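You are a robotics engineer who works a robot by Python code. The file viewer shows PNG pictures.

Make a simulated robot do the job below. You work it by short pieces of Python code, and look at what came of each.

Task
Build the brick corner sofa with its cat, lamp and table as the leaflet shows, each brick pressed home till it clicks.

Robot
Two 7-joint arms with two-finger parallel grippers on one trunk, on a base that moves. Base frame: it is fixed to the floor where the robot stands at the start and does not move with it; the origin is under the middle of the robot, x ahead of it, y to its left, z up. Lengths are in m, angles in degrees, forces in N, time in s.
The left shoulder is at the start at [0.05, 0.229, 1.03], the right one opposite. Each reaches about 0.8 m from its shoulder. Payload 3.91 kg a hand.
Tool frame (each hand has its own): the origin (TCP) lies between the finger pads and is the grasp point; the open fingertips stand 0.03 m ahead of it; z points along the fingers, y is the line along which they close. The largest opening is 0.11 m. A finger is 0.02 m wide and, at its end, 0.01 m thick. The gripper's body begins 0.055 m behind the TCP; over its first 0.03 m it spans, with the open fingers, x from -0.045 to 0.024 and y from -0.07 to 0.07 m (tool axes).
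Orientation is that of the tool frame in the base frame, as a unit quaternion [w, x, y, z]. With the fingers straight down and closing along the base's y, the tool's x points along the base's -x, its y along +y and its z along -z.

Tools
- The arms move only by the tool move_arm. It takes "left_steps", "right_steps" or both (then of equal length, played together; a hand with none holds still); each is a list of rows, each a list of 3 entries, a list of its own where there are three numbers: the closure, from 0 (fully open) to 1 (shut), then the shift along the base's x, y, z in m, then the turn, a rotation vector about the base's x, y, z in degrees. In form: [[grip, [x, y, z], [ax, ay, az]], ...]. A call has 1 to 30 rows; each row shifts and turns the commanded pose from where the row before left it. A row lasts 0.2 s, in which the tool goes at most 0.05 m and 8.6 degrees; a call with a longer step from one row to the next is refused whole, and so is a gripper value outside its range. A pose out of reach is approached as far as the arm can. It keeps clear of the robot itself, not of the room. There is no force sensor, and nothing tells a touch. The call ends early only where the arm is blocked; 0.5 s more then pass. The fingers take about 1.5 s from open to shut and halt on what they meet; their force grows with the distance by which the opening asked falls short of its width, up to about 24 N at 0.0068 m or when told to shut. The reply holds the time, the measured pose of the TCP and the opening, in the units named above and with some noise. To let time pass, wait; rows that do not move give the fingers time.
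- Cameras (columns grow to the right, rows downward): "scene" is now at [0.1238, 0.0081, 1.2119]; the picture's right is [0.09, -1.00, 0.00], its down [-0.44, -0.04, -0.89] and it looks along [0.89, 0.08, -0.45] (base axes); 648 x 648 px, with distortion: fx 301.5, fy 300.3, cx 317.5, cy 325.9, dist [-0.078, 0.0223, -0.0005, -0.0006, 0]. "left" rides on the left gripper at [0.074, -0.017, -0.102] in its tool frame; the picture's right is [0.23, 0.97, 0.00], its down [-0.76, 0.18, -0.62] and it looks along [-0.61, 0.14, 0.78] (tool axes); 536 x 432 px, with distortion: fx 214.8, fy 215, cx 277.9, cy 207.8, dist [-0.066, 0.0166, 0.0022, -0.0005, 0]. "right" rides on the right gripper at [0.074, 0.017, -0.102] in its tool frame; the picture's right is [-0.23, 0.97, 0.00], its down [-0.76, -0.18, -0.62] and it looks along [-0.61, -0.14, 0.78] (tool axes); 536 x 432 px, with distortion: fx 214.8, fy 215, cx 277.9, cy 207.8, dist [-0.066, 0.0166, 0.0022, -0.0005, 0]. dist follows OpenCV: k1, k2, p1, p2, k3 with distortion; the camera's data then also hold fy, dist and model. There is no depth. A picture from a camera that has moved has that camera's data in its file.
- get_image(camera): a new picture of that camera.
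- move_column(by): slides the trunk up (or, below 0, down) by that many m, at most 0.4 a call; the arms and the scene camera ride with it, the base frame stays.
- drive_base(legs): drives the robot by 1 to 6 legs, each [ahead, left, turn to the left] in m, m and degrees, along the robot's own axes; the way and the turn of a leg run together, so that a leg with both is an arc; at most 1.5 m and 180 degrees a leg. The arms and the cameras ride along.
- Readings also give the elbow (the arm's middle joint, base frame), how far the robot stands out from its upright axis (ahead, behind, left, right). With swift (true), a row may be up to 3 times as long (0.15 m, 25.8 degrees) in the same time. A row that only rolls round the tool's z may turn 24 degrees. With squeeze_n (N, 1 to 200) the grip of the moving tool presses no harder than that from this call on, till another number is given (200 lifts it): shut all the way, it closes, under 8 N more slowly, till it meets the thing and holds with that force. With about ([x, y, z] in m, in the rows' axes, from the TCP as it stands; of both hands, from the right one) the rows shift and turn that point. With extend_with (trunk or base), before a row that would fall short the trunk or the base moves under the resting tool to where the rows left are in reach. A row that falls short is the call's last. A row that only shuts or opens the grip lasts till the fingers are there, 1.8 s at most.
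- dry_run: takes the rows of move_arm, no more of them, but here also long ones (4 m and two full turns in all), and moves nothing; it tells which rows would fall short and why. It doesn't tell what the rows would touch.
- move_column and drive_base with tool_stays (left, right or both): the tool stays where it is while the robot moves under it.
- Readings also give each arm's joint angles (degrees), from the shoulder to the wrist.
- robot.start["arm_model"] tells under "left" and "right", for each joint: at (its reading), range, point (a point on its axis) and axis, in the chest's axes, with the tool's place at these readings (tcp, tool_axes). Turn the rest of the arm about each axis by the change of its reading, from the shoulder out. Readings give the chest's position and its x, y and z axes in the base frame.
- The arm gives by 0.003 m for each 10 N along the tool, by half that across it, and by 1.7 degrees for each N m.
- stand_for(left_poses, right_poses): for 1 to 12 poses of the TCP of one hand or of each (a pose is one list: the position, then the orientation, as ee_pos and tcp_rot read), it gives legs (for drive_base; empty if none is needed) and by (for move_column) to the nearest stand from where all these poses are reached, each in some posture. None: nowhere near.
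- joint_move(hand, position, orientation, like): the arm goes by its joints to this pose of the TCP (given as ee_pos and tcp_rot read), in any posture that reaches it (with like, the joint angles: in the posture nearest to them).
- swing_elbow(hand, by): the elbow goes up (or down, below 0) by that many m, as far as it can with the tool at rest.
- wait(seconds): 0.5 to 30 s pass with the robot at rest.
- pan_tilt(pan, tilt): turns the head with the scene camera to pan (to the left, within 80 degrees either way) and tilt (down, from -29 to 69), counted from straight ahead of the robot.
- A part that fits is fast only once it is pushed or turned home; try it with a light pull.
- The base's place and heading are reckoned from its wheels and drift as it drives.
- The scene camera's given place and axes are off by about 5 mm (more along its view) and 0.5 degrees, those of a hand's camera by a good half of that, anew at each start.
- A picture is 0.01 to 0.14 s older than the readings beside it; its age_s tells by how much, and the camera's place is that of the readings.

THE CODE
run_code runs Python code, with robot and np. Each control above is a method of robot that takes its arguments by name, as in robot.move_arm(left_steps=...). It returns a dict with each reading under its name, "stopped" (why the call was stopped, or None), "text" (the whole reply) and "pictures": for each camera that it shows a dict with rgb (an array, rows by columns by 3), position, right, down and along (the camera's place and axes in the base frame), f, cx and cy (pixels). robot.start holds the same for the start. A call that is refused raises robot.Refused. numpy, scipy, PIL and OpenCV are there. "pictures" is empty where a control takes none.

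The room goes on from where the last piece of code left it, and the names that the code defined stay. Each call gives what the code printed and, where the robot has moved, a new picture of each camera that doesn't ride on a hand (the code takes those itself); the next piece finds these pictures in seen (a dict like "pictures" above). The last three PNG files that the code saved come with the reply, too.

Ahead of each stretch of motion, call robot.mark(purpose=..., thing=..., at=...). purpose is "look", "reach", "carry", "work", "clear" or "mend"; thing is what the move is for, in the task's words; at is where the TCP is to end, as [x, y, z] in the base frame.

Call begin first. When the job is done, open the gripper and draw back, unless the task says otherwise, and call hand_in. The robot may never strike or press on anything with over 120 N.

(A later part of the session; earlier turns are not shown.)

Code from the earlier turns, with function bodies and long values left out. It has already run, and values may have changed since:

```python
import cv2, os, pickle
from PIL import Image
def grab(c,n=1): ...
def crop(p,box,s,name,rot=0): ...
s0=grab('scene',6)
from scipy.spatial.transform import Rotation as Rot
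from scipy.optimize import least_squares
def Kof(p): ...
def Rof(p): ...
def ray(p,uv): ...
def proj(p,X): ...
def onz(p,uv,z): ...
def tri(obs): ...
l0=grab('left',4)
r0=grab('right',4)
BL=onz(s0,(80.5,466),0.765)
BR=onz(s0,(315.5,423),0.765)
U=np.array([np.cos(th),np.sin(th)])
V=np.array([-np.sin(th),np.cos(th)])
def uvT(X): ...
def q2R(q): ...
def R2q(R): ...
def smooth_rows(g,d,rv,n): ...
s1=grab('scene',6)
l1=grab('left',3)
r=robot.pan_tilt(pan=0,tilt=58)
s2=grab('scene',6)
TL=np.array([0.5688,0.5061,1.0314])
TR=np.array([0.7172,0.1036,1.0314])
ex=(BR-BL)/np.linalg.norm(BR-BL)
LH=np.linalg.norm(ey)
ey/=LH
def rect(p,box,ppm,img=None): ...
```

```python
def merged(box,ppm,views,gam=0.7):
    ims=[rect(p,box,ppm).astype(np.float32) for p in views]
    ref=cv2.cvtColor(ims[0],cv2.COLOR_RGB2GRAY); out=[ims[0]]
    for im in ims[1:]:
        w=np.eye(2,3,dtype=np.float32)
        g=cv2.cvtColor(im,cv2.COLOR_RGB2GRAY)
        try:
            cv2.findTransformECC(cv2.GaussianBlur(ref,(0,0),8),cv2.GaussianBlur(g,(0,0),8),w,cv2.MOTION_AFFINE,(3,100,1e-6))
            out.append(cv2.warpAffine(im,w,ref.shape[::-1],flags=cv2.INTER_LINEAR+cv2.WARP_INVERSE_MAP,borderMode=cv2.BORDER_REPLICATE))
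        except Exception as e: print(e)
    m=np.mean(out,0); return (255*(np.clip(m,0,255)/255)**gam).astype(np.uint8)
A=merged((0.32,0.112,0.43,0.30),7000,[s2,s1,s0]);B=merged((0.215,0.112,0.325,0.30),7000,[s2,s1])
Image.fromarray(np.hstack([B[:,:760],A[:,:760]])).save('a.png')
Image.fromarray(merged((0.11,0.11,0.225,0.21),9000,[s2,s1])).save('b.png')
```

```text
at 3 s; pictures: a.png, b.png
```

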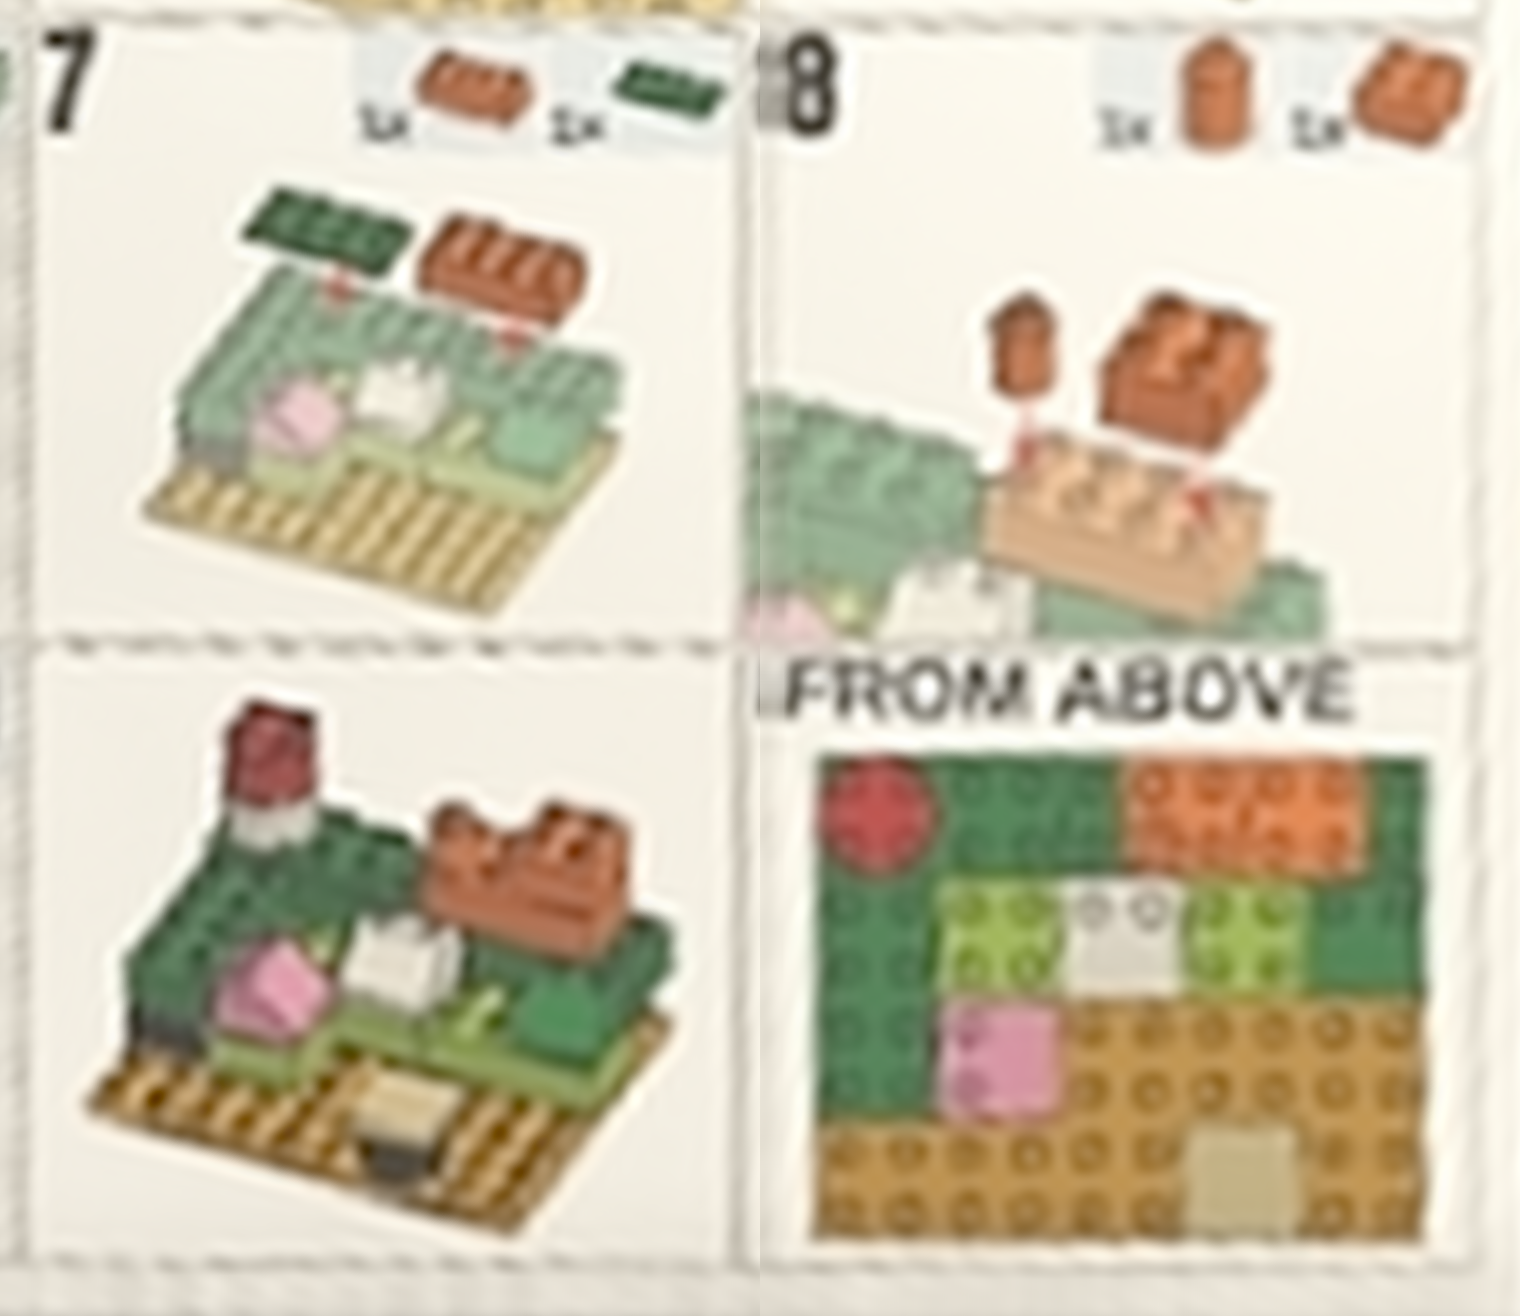

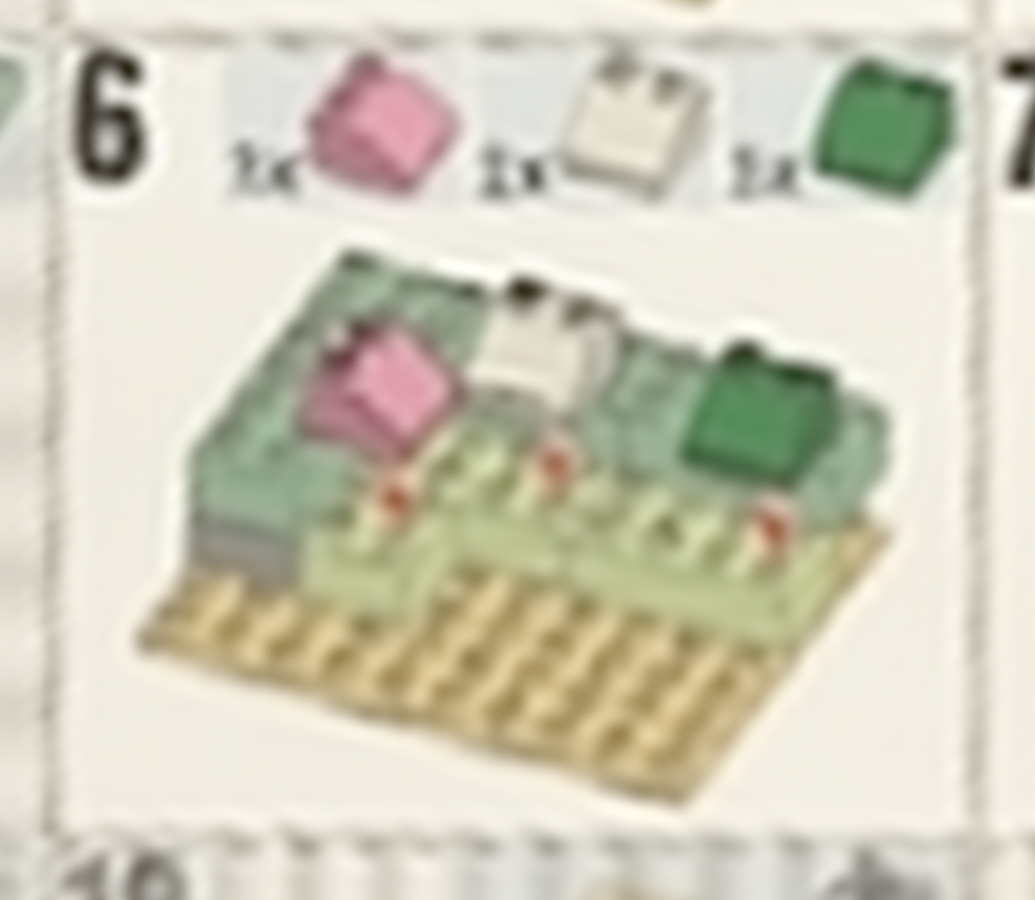

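```python
for z in (0.05,0.3):
    print(z); print(onz(r0,[(u,0) for u in (100,200,262,320,380,440,535)],z)[:,:2].T)
    print(onz(l0,[(u,0) for u in (0,100,200,262,320)],z)[:,:2].T)
crop(r0,(200,0,400,60),5,'a.png')
crop(s2,(500,200,648,500),3,'b.png')
for uv in [(600,330),(585,320),(640,420)]:
    X=onz(s2,uv,0); print(X,uvT(X))
```

```text
0.05
[[ 0.0055  0.099   0.1552  0.2044  0.2526  0.3008  0.3854]
 [-0.7928 -0.4172 -0.1858  0.031   0.2574  0.4856  0.8375]]
[[ 0.4716  0.3837  0.3062  0.2573  0.2086]
 [-0.7731 -0.4273 -0.0677  0.1531  0.3584]]
0.3
[[ 0.0734  0.1457  0.1892  0.2272  0.2645  0.3018  0.3672]
 [-0.6492 -0.3586 -0.1796 -0.0119  0.1633  0.3398  0.612 ]]
[[ 0.4481  0.3811  0.3222  0.2849  0.2478]
 [-0.5314 -0.268   0.0058  0.1739  0.3303]]
[ 0.8086 -1.3548  0.    ] [ 0.2422 -1.5591]
[ 0.866  -1.3058  0.    ] [ 0.3138 -1.5352]
[ 0.3807 -1.3049  0.    ] [-0.1358 -1.3525]
at 3 s; pictures: a.png, b.png
```

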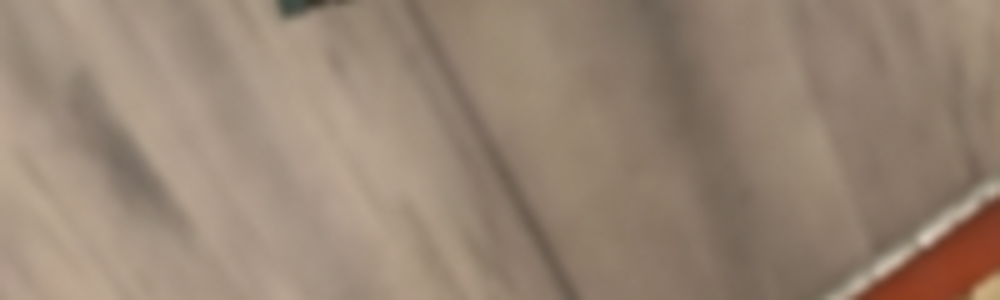

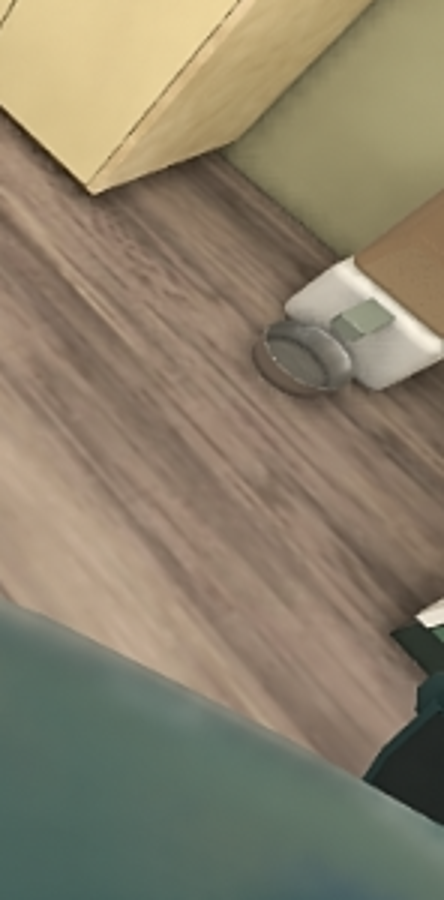

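```python
def leg(a,b):
    # SE2 log from pose a to b (x,y,deg)
    h=np.radians(a[2]); d=np.array(b[:2])-np.array(a[:2])
    d=np.array([[np.cos(h),np.sin(h)],[-np.sin(h),np.cos(h)]])@d
    t=np.radians(b[2]-a[2])
    if abs(t)>1e-6:
        Vm=np.array([[np.sin(t),-(1-np.cos(t))],[1-np.cos(t),np.sin(t)]])/t
        d=np.linalg.solve(Vm,d)
    return [float(d[0]),float(d[1]),float(b[2]-a[2])]
def T2B(u,v): return u*U+v*V
p0=(0.0022,-0.0004,-0.2); p1=(*T2B(0.07,-0.50),30); p2=(*T2B(0.76,-0.86),112)
legs=[leg(p0,p1),leg(p1,p2)]; print(legs,p1,p2)
hand=np.array(p2[:2])+Rot.from_euler('z',112,degrees=True).apply([0.3776,-0.1755,0])[:2]
robot.mark(purpose='reach',thing='bricks',at=[hand[0],hand[1],1.053])
robot.pan_tilt(pan=0,tilt=40)
r=robot.drive_base(legs=legs); print(r['text'])
s3=grab('scene',5)
crop(s3,(120,150,520,450),3.5,'a.png')
```

```text
[[0.13074909982556215, -0.4922400227470356, 30.2], [0.19740655255131598, -0.8256091922002994, 82.0]] (np.float64(0.2522061665276311), np.float64(-0.4373694657442799), 30) (np.float64(1.0268213998084428), np.float64(-0.512677103931344), 112)
clock: 16.7
left_ee_pos: [0.6377, -0.3442, 1.1441]
left_tcp_rot: [-0.189, 0.783, -0.519, -0.284]
left_opening: 0.1098
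left_joint angles: [122.3, 72.4, -59.9, 126.7, 102.3, -109.5, 56.0]
left_elbow: [0.5039, -0.6028, 1.0987]
right_ee_pos: [1.0536, -0.113, 1.0522]
right_tcp_rot: [0.0, 0.833, -0.554, 0.0]
right_opening: 0.1101
right_joint angles: [107.1, 42.7, -70.2, 107.4, -66.6, 115.1, -107.8]
right_elbow: [1.3254, -0.1103, 1.1071]
trunk travel left (down, up): [-0.251, 0.252]
robot x, y, heading: [1.0388, -0.5299, 112.6]
stands out: [0.423, 0.295, 0.587, 0.493]
chest position: [1.0389, -0.5291, 1.0309]
chest axes: [[-0.3881, 0.9216, -0.0004], [-0.9216, -0.3881, 0.0], [-0.0002, 0.0004, 1.0]]
head pan, tilt: [0.0, 39.9]
cut short: leg 2
at 17 s; pictures: scene, a.png
```

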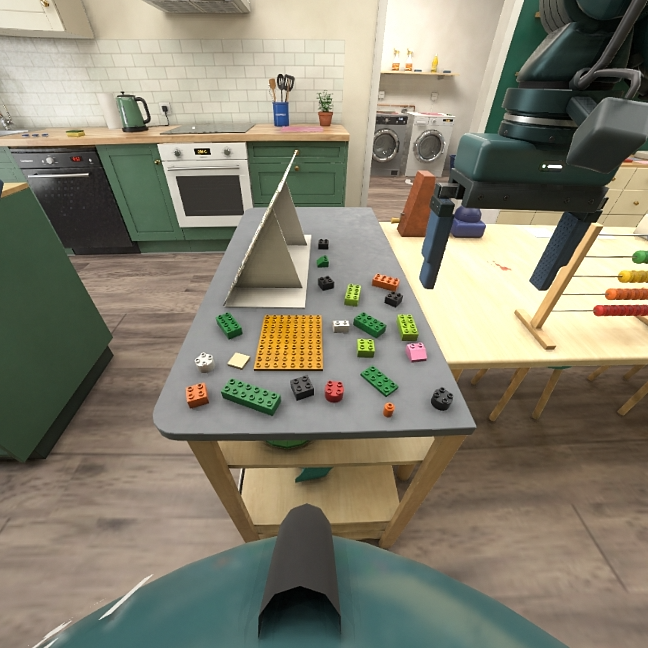

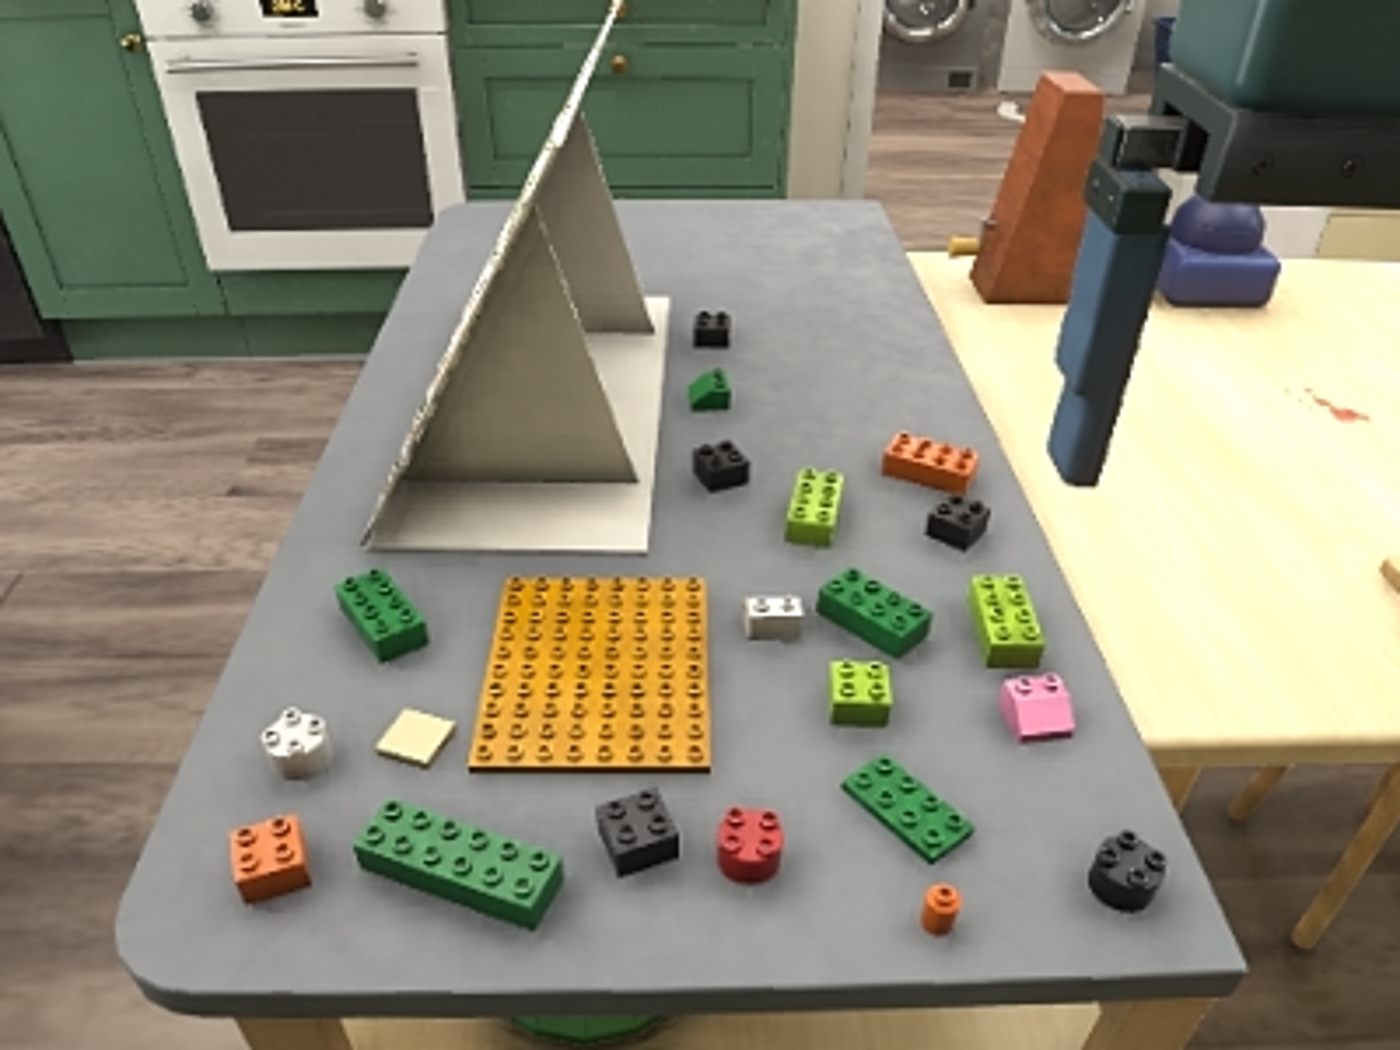

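```python
print(r['stopped'])
def cuv(x,y,box=(120,150),s=3.5): return ((x+0.5)/s-0.5+box[0],(y+0.5)/s-0.5+box[1])
for z in (0.762,0.768):
  c=onz(s3,[cuv(470,767),cuv(711,768),cuv(707,577),cuv(509,576)],z)
  print(z,[np.round(uvT(x),4) for x in c],np.linalg.norm(c-np.roll(c,1,0),axis=1))
pix=dict(g24a=(380,600),wr=(295,735),tile=(416,735),o22=(267,845),g26=(457,852),k1=(638,818),rr=(750,832),o11=(943,898),gp=(908,805),kr=(1131,858),
 pink=(1038,698),l22=(860,680),ws=(775,600),g24b=(875,600),l24a=(1006,610),l24b=(817,497),k2=(959,513),o24=(931,452),k3=(721,457),gs=(711,380),k4=(712,320))
for n,(x,y) in pix.items():
    X=onz(s3,cuv(x,y),0.762+(0.006 if n in('tile','gp') else 0.02)); print(n,uvT(X))
for n,(x,y) in dict(e1=(200,990),e2=(1243,967),f1=(880,202),lf1=(365,548),lf2=(646,552),lf3=(669,297),fr=(130,880)).items():
    print(n,uvT(onz(s3,cuv(x,y),0.762)))
print(uvT(np.array(r['robot x, y, heading'])))
crop(s3,(300,230,370,310),14,'a.png')
```

```text
None
0.762 [array([ 0.6357, -0.3795]), array([ 0.7667, -0.3778]), array([ 0.7637, -0.2084]), array([ 0.6318, -0.2092])] [0.1703 0.131  0.1695 0.1319]
0.768 [array([ 0.6375, -0.3848]), array([ 0.7666, -0.3832]), array([ 0.7637, -0.2161]), array([ 0.6336, -0.2169])] [0.1679 0.1292 0.1671 0.1301]
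g24a [ 0.561  -0.2605]
wr [ 0.5427 -0.3766]
tile [ 0.6032 -0.3618]
o22 [ 0.551  -0.4504]
g26 [ 0.6448 -0.452 ]
k1 [ 0.7306 -0.4294]
rr [ 0.7856 -0.4373]
o11 [ 0.8739 -0.475 ]
gp [ 0.8687 -0.4077]
kr [ 0.9689 -0.4521]
pink [ 0.949  -0.3417]
l22 [ 0.8506 -0.3282]
ws [ 0.8057 -0.2567]
g24b [ 0.8676 -0.2558]
l24a [ 0.9473 -0.2643]
l24b [ 0.8404 -0.141 ]
k2 [ 0.9372 -0.159 ]
o24 [ 0.9308 -0.0779]
k3 [ 0.7733 -0.0884]
gs [0.7657 0.0343]
k4 [0.7665 0.1537]
e1 [ 0.5357 -0.5179]
e2 [ 1.0136 -0.4997]
f1 [0.9735 0.5526]
lf1 [ 0.5266 -0.1788]
lf2 [ 0.7218 -0.1809]
lf3 [0.7234 0.2532]
fr [ 0.4781 -0.4591]
[ 0.7647 -0.8805]
at 17 s; pictures: a.png
```

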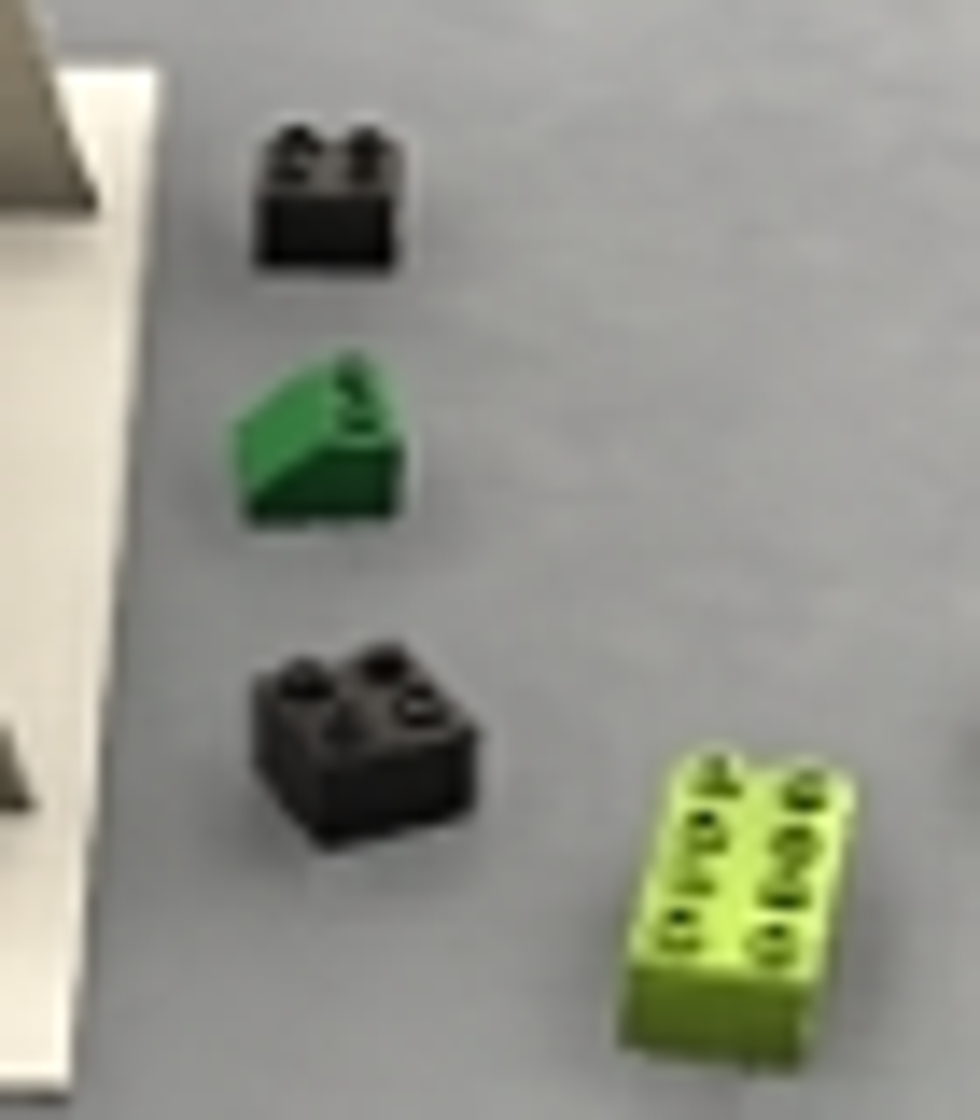

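```python
import time
crop(s3,(400,300,648,560),4.5,'a.png')
crop(s3,(160,400,500,580),3.5,'b.png')
for n,uv in dict(a=(494,421),b=(537,418),c=(620,414),d=(457,380),legBR=(387,548),legFR=(247,545)).items():
    print(n,uvT(onz(s3,uv,0)))
# low table edge from two stands
for z in (0.45,0.5,0.55,0.6,0.65):
    print(z,[uvT(onz(s3,uv,z)) for uv in ((452,362),(640,360),(385,222))], [uvT(onz(s1,uv,z)) for uv in ((275,240),(283,275))])
AM=robot.start['arm_model']
def fk(hand,q):
    m=AM[hand]; R=np.eye(3); t=np.zeros(3); pts=[]; axs=[]
    for i in range(7):
        p=np.array(m['point'][i]); a=np.array(m['axis'][i]); a=a/np.linalg.norm(a)
        pts.append(R@p+t); axs.append(R@a)
        Ri=Rot.from_rotvec(a*np.radians(q[i]-m['at'][i])).as_matrix()
        t=R@(p-Ri@p)+t; R=R@Ri
    return R@np.array(m['tcp'])+t, R@np.array(m['tool_axes']).T, np.array(pts), np.array(axs)
for e in (2,10,20,30,45,60,144):
    q=list(AM['left']['at']); q[3]=e; _,_,pts,_=fk('left',q); print(e,np.linalg.norm(pts[5]-pts[1]))
print(fk('left',[0,0,0,0,0,0,0]))
```

```text
a [ 1.559  -0.0085]
b [1.7731 0.0046]
c [2.1988 0.0218]
d [1.4655 0.2353]
legBR [ 0.9913 -0.4982]
legFR [ 0.5218 -0.4963]
0.45 [array([ 1.2092, -0.0624]), array([ 1.9065, -0.0516]), array([1.1829, 1.2134])] [array([ 4.2474, -0.7055]), array([ 2.612 , -0.4933])]
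0.5 [array([ 1.1791, -0.1097]), array([ 1.8294, -0.0995]), array([1.1546, 1.0801])] [array([ 3.9768, -0.6618]), array([ 2.4486, -0.4635])]
0.55 [array([ 1.149 , -0.1569]), array([ 1.7523, -0.1475]), array([1.1262, 0.9469])] [array([ 3.7062, -0.6182]), array([ 2.2851, -0.4337])]
0.6 [array([ 1.1189, -0.2041]), array([ 1.6751, -0.1954]), array([1.0979, 0.8136])] [array([ 3.4356, -0.5745]), array([ 2.1217, -0.404 ])]
0.65 [array([ 1.0888, -0.2513]), array([ 1.598 , -0.2434]), array([1.0695, 0.6804])] [array([ 3.165 , -0.5308]), array([ 1.9583, -0.3742])]
2 0.6105554870253089
10 0.6111154702291274
20 0.6076308215775142
30 0.5995230116690129
45 0.578837485514004
60 0.5482512227792631
144 0.226720440279354
(array([ 0.0499,  0.2289, -0.8   ]), array([[-1.    , -0.0001,  0.    ],
       [-0.0001,  1.    , -0.0001],
       [-0.    , -0.0001, -1.    ]]), array([[ 0.05  ,  0.1646,  0.    ],
       [ 0.05  ,  0.229 ,  0.    ],
       [ 0.05  ,  0.229 , -0.093 ],
       [ 0.07  ,  0.2289, -0.31  ],
       [ 0.05  ,  0.229 , -0.406 ],
       [ 0.0499,  0.2289, -0.61  ],
       [ 0.0499,  0.2289, -0.665 ]]), array([[ 0.    , -1.    ,  0.    ],
       [ 1.    ,  0.    ,  0.    ],
       [ 0.    ,  0.0001,  1.    ],
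       [-0.    , -1.    ,  0.    ],
       [ 0.    ,  0.    ,  1.    ],
       [-0.    , -1.    ,  0.    ],
       [-0.    ,  0.0001,  1.    ]]))
at 17 s; pictures: a.png, b.png
```

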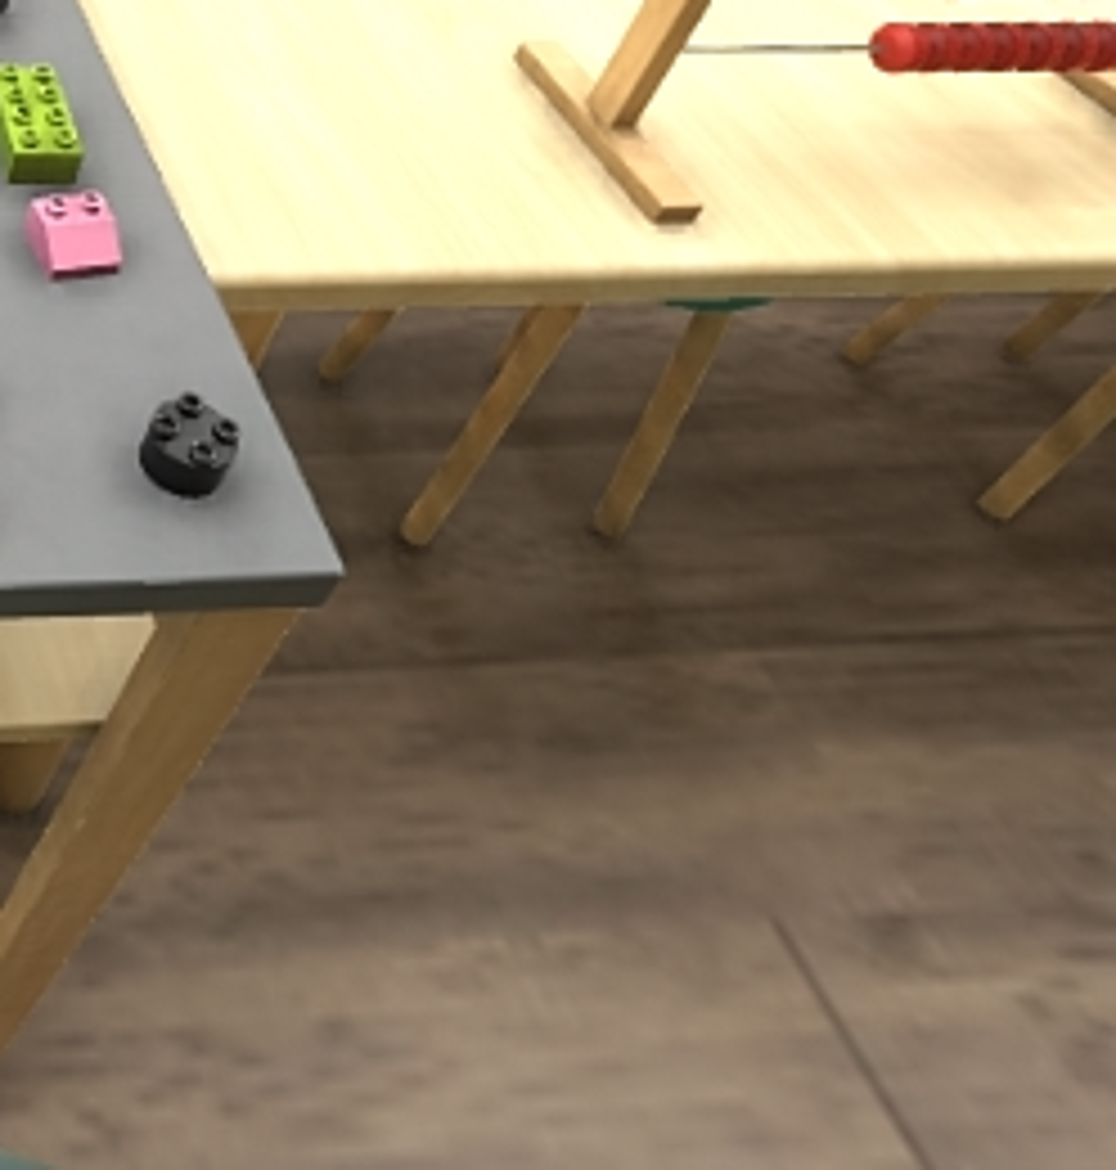

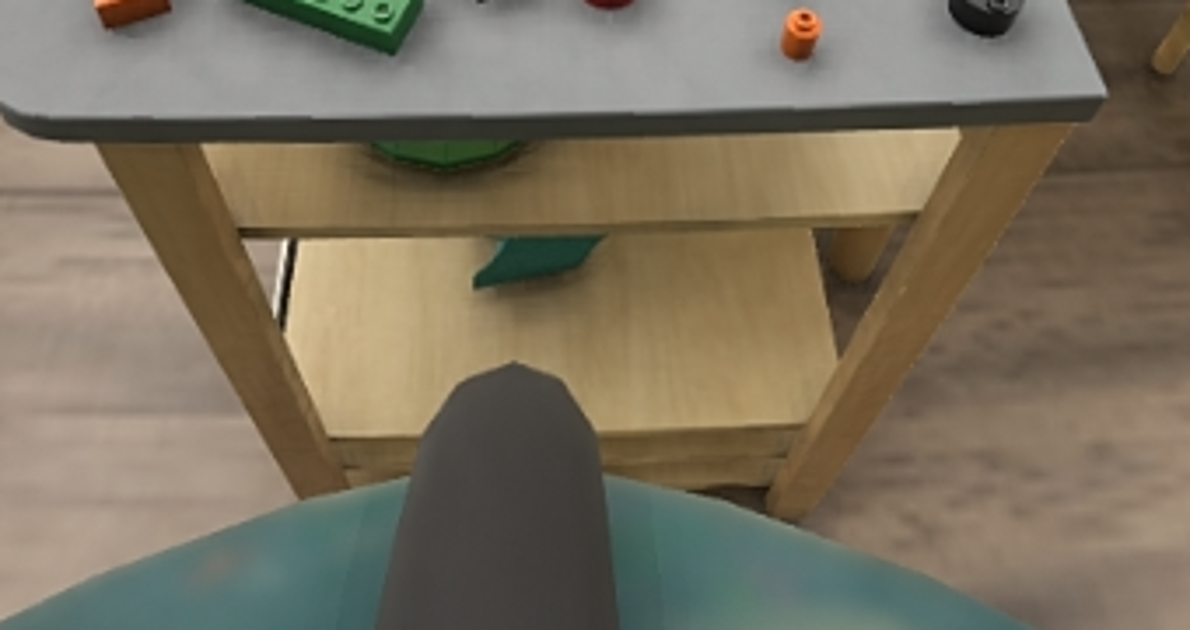

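```python
from scipy.spatial.transform import Slerp
ST={'r':r}
def upd(r):
    ST['r']=r
    if r.get('stopped'): print('STOPPED',r['stopped'])
    return r
def pose(hand='left',r=None):
    r=r or ST['r']; return np.array(r[hand+'_ee_pos'],float),q2R(r[hand+'_tcp_rot'])
RD=q2R([0,0,1,0])
def Rtool(camdir,tilt=0):
    # camdir: direction (deg, base frame) in which tool +x (camera side) points; tilt>0: hand leans toward the camera side
    return Rot.from_euler('z',camdir-180,degrees=True)*RD*Rot.from_euler('y',-tilt,degrees=True)
def rob2base(p,r=None):
    x,y,h=(r or ST['r'])['robot x, y, heading']; q=Rot.from_euler('z',h,degrees=True).apply(p); return q+[x,y,0]
def plan(p0,R0,pts,R1=None,rv=None,g0=0,g1=None,vmax=0.045,wmax=8.0,rad=0.03,rspan=(0,1),gspan=(0,1),nmin=2):
    P=[np.array(p0,float)]+[np.array(p,float) for p in pts]
    dense=[P[0]]
    for i in range(1,len(P)-1):
        a,b,c=P[i-1],P[i],P[i+1]; la=np.linalg.norm(b-a); lc=np.linalg.norm(c-b)
        if la<1e-6 or lc<1e-6: continue
        s=b+(a-b)/la*min(rad,la*0.5); e=b+(c-b)/lc*min(rad,lc*0.5)
        for t in np.linspace(0,1,9): dense.append((1-t)**2*s+2*t*(1-t)*b+t*t*e)
    dense.append(P[-1]); dense=np.array(dense)
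    L=np.r_[0,np.cumsum(np.linalg.norm(np.diff(dense,axis=0),axis=1)+1e-9)]
    if rv is None: rv=(R1*R0.inv()).as_rotvec() if R1 is not None else np.zeros(3)
    if g1 is None: g1=g0
    for n in range(nmin,200):
        t=np.linspace(0,1,n+1); a=min(0.5,2.0/n)
        s=np.where(t<a,t*t/(2*a),np.where(t>1-a,1-a-(1-t)**2/(2*a),t-a/2))/(1-a)
        X=np.array([np.interp(s*L[-1],L,dense[:,k]) for k in range(3)]).T
        f=np.clip((t-rspan[0])/(rspan[1]-rspan[0]),0,1)
        Rs=rv(f) if callable(rv) else Rot.from_rotvec(f[:,None]*rv)*R0
        d=np.diff(X,axis=0); w=np.degrees((Rs[1:]*Rs[:-1].inv()).as_rotvec())
        if np.linalg.norm(d,axis=1).max()<=vmax and np.linalg.norm(w,axis=1).max()<=wmax: break
    G=g0+(g1-g0)*np.clip((t[1:]-gspan[0])/(gspan[1]-gspan[0]),0,1)
    return [[float(G[i]),[float(x) for x in d[i]],[float(x) for x in w[i]]] for i in range(n)]
def brief(r,hand='left'):
    p,R=pose(hand,r); M=R.as_matrix()
    print('t',r['clock'],'uv',uvT(p),'z',p[2],'camdir',round(np.degrees(np.arctan2(M[1,0],M[0,0])),2),'zax',M[:,2],'open',r[hand+'_opening'],'q',r[hand+'_joint angles'],'elb',uvT(np.array(r[hand+'_elbow'])),r[hand+'_elbow'][2])
robot.mark(purpose='reach',thing='bricks',at=list(rob2base([0.22,0.45,0.97])))
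r=upd(robot.move_column(by=0.15))
p,R=pose()
rows=plan(p,R,[rob2base([0.22,0.45,0.97])],Rtool(112.6+180),g0=0,g1=0.5)
d=robot.dry_run(left_steps=rows); print(len(rows),d['text'])
if 'every row' in d['text']:
    r=upd(robot.move_arm(left_steps=rows)); print(r['text'])
    l2=grab('left',3); crop(l2,(0,0,536,300),2.5,'a.png')
```

```text
11 every row is in reach
clock: 21.8
left_ee_pos: [0.537, -0.5019, 0.9695]
left_tcp_rot: [-0.001, 0.831, -0.556, 0.002]
left_opening: 0.0549
left_joint angles: [92.4, 116.9, -96.2, 132.8, 86.7, -87.8, 15.7]
left_elbow: [0.5938, -0.7972, 1.1732]
right_ee_pos: [1.0535, -0.1135, 1.2021]
right_tcp_rot: [0.0, 0.833, -0.554, 0.0]
right_opening: 0.1101
right_joint angles: [107.2, 42.7, -70.1, 107.3, -66.5, 115.2, -107.8]
right_elbow: [1.3229, -0.1079, 1.2564]
left joints allow a turn about the tool's z of: [180.0, -150.0]
trunk travel left (down, up): [-0.401, 0.102]
robot x, y, heading: [1.0388, -0.53, 112.6]
stands out: [0.422, 0.295, 0.571, 0.493]
chest position: [1.0385, -0.5298, 1.1801]
chest axes: [[-0.3881, 0.9216, -0.0001], [-0.9216, -0.3881, -0.0001], [-0.0001, 0.0, 1.0]]
head pan, tilt: [0.0, 39.9]
at 22 s; pictures: scene, a.png
```

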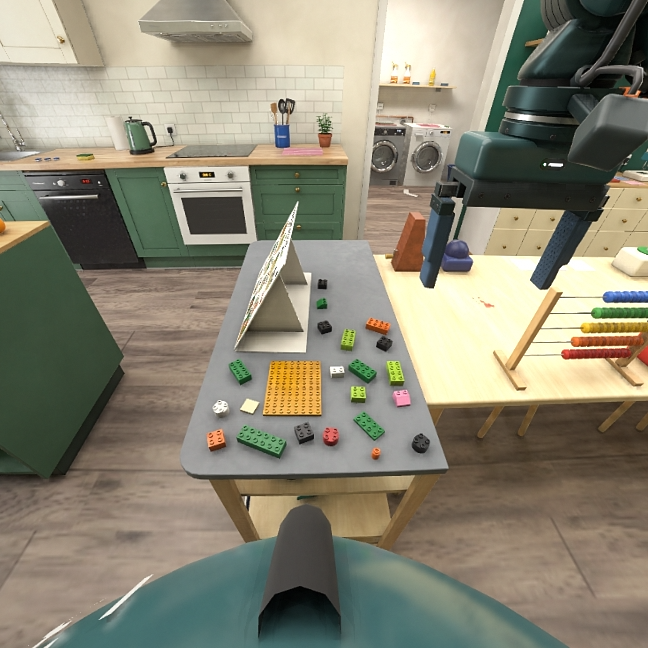

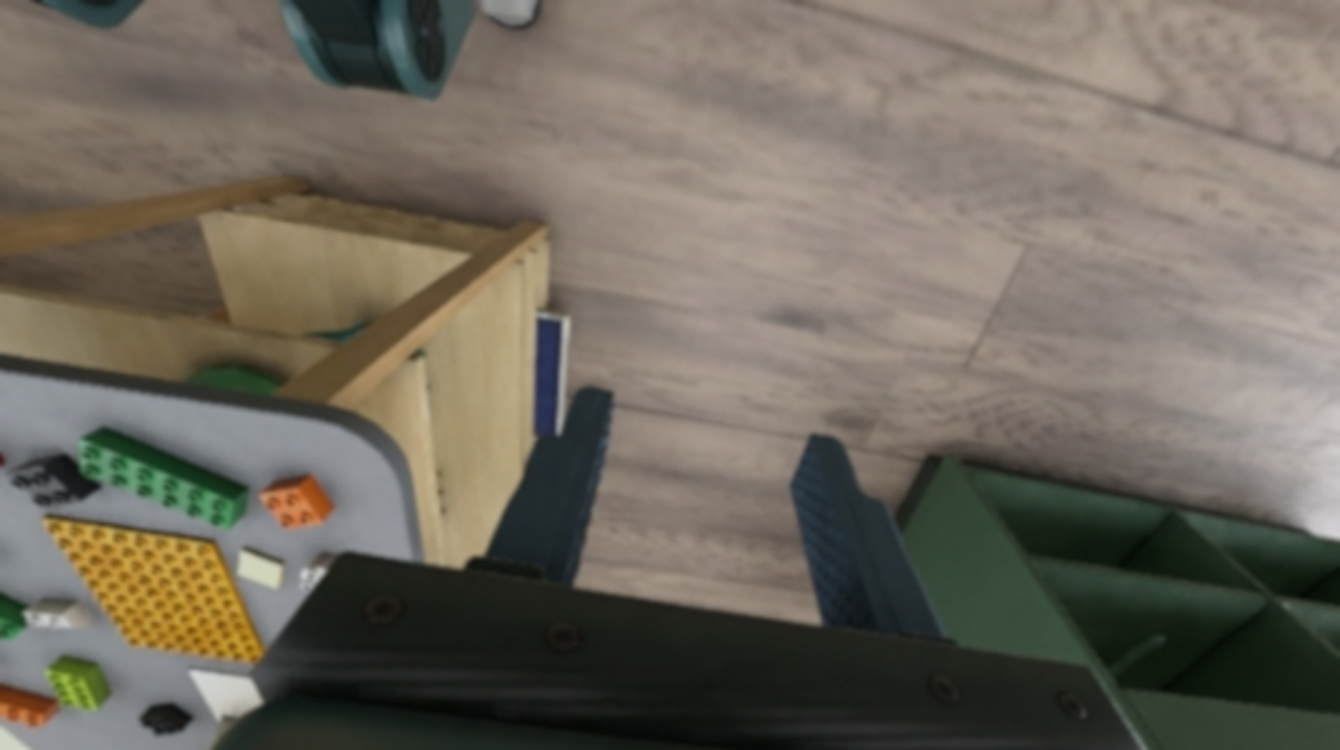

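```python
def base2rob(p,r=None):
    x,y,h=(r or ST['r'])['robot x, y, heading']; return Rot.from_euler('z',-h,degrees=True).apply(np.array(p)-[x,y,0])
for z in (0.0,0.1,0.2):
    print(z,[np.round(base2rob(onz(l2,uv,z))[:2],3) for uv in ((175,38),(130,33),(113,2),(190,0),(205,11),(216,2),(42,10),(20,2),(123,73),(218,92))])
crop(l2,(0,0,260,100),5,'a.png')
s4=grab('scene',5)
crop(s4,(400,370,648,480),5,'b.png')
print('low table', tri([(s3,(547,347)),(s4,(520,388))]))
X,_=tri([(s3,(547,347)),(s4,(520,388))]); print(uvT(X))
for uv in ((445,403),(640,399)): print(uvT(onz(s4,uv,X[2]-0.01)))
print(uvT(onz(s3,(405,476),0)))
```

```text
0.0 [array([0.212, 0.019]), array([ 0.232, -0.16 ]), array([ 0.147, -0.206]), array([0.081, 0.08 ]), array([0.102, 0.136]), array([0.067, 0.175]), array([ 0.231, -0.476]), array([ 0.228, -0.543]), array([ 0.387, -0.215]), array([0.38 , 0.206])]
0.1 [array([0.206, 0.058]), array([ 0.224, -0.104]), array([ 0.147, -0.146]), array([0.087, 0.113]), array([0.106, 0.164]), array([0.074, 0.2  ]), array([ 0.223, -0.392]), array([ 0.22 , -0.452]), array([ 0.365, -0.154]), array([0.359, 0.227])]
0.2 [array([0.2  , 0.097]), array([ 0.216, -0.049]), array([ 0.147, -0.087]), array([0.093, 0.146]), array([0.11 , 0.192]), array([0.081, 0.224]), array([ 0.216, -0.307]), array([ 0.212, -0.361]), array([ 0.342, -0.094]), array([0.337, 0.248])]
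low table (array([1.2963, 0.2285, 0.724 ]), [array([0.3, 0.2]), array([-0.3, -0.2])])
[ 1.2875 -0.2738]
[ 1.0763 -0.3131]
[ 1.6088 -0.3047]
[ 1.0978 -0.2544]
at 22 s; pictures: a.png, b.png
```

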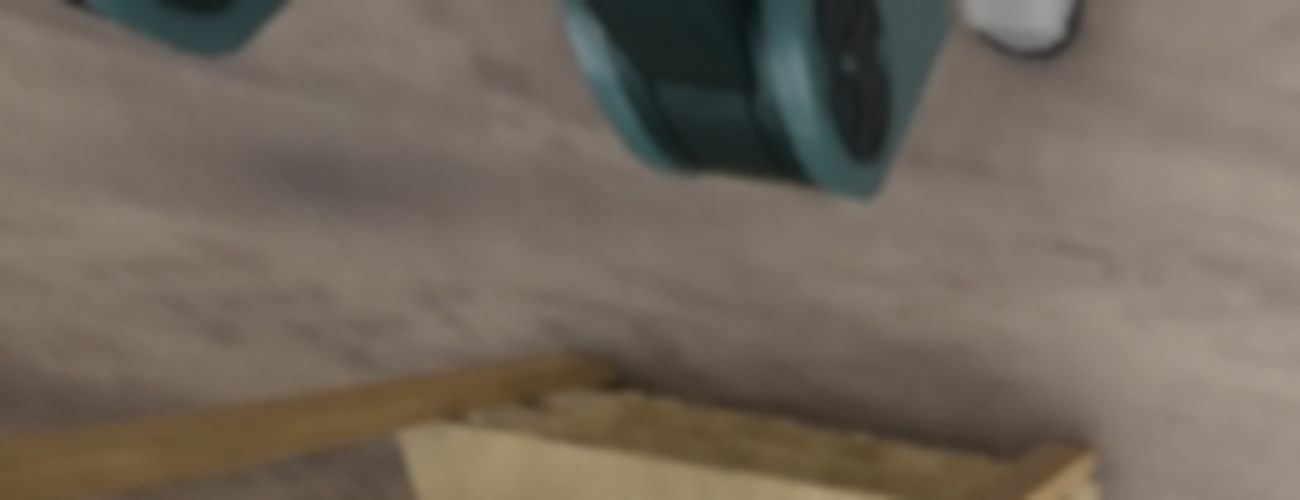

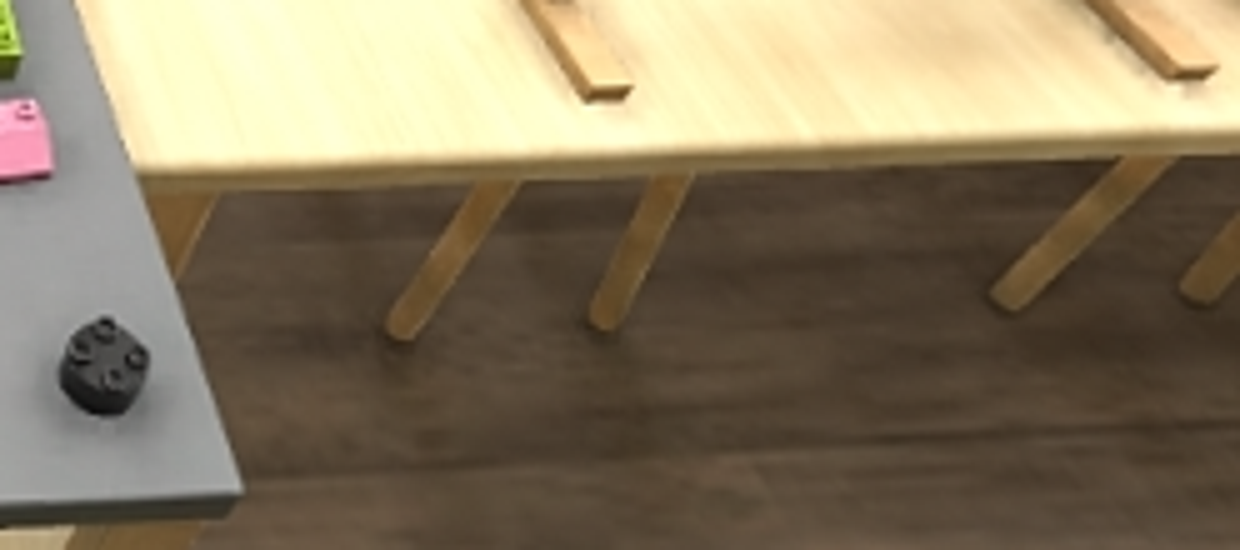

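```python
robot.mark(purpose='look',thing='own base beside the table',at=list(rob2base([0.16,0.42,0.84])))
p,R=pose()
rows=plan(p,R,[rob2base([0.16,0.42,0.84])],Rtool(112.6+100),g0=0.5)
d=robot.dry_run(left_steps=rows); print(len(rows),d['text'])
if 'every row' in d['text']:
    r=upd(robot.move_arm(left_steps=rows)); print(r['text'])
    l3=grab('left',3); crop(l3,(0,0,536,300),2.5,'a.png')
```

```text
10 every row is in reach
clock: 24.3
left_ee_pos: [0.5907, -0.5412, 0.8403]
left_tcp_rot: [0.002, -0.281, 0.96, 0.002]
left_opening: 0.0549
left_joint angles: [78.7, 116.4, -120.7, 136.1, 61.4, -58.6, -53.8]
left_elbow: [0.5906, -0.7958, 1.1934]
right_ee_pos: [1.0537, -0.1136, 1.2022]
right_tcp_rot: [0.0, 0.833, -0.554, 0.0]
right_opening: 0.1101
right_joint angles: [106.8, 42.5, -69.4, 107.2, -66.7, 115.7, -107.6]
right_elbow: [1.3205, -0.1081, 1.254]
left joints allow a turn about the tool's z of: [120.0, -250.0]
trunk travel left (down, up): [-0.401, 0.102]
robot x, y, heading: [1.0388, -0.53, 112.6]
stands out: [0.422, 0.295, 0.58, 0.493]
chest position: [1.0379, -0.5289, 1.179]
chest axes: [[-0.388, 0.9216, 0.0001], [-0.9216, -0.388, 0.0], [0.0001, -0.0001, 1.0]]
head pan, tilt: [0.0, 39.9]
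at 24 s; pictures: scene, a.png
```

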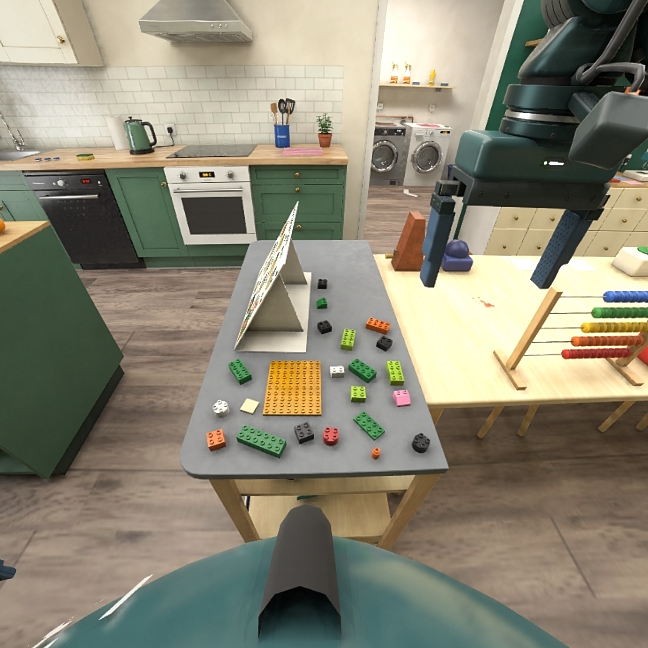

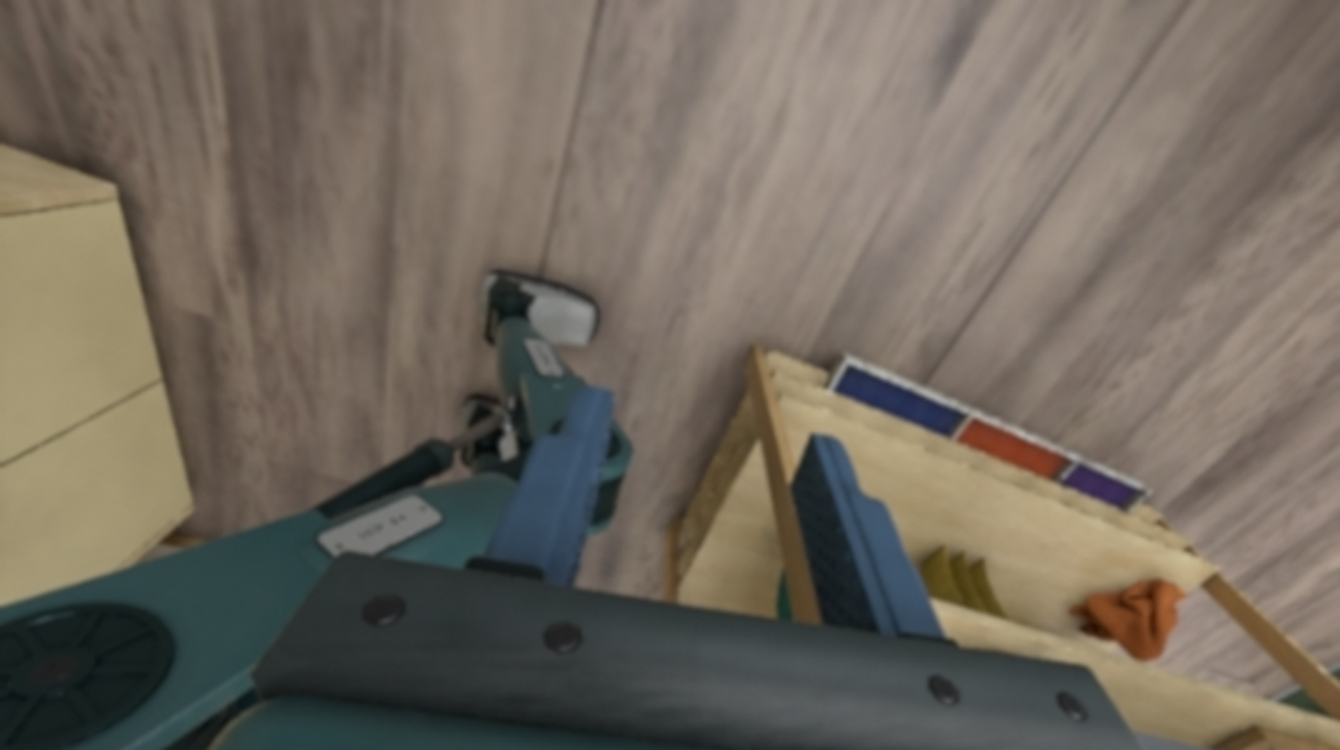

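```python
print([np.round(base2rob(onz(l3,uv,0.01))[:2],3) for uv in ((195,108),(215,110),(239,122),(236,138))])
o=base2rob(l3['position'])
for uv in ((25,267),(150,209),(130,205),(0,243),(200,190),(253,180),(218,143)):
    d=base2rob(l3['position']+ray(l3,uv))-o
    print(uv,[np.round(o+d*(y-o[1])/d[1],3) for y in (0.16,0.19,0.22)])
X,e=tri([(l2,(175,38)),(l3,(253,180))]); print(base2rob(X),e)
# general IK for planning
def ik(hand,p,R,q0,elb=None):
    rg=np.array(AM[hand]['range']); Rm=R.as_matrix()
    def f(q):
        t,M,pts,_=fk(hand,q)
        return np.r_[(t-p)*1000,Rot.from_matrix(M@Rm.T).as_rotvec()*200,(q-q0)*0.003]
    s=least_squares(f,np.clip(q0,rg[:,0]+.1,rg[:,1]-.1),bounds=(rg[:,0],rg[:,1]))
    return s.x,np.linalg.norm(s.fun[:6])
crop(s4,(415,20,648,300),4.5,'a.png')
```

```text
[array([-0.091,  0.154]), array([-0.013,  0.177]), array([0.094, 0.167]), array([0.102, 0.094])]
(25, 267) [array([-0.079,  0.16 ,  0.787]), array([-0.06 ,  0.19 ,  0.801]), array([-0.04 ,  0.22 ,  0.816])]
(150, 209) [array([0.008, 0.16 , 0.63 ]), array([0.019, 0.19 , 0.658]), array([0.03 , 0.22 , 0.687])]
(130, 205) [array([-0.027,  0.16 ,  0.634]), array([-0.012,  0.19 ,  0.662]), array([0.002, 0.22 , 0.691])]
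(0, 243) [array([-0.125,  0.16 ,  0.763]), array([-0.102,  0.19 ,  0.779]), array([-0.078,  0.22 ,  0.796])]
(200, 190) [array([0.076, 0.16 , 0.527]), array([0.081, 0.19 , 0.565]), array([0.086, 0.22 , 0.603])]
(253, 180) [array([0.196, 0.16 , 0.407]), array([0.19 , 0.19 , 0.456]), array([0.184, 0.22 , 0.505])]
(218, 143) [array([0.06 , 0.16 , 0.258]), array([0.066, 0.19 , 0.321]), array([0.073, 0.22 , 0.383])]
[0.1844 0.2084 0.4867] [array([0.3, 1.2]), array([-0.9, -0.1])]
at 24 s; pictures: a.png
```

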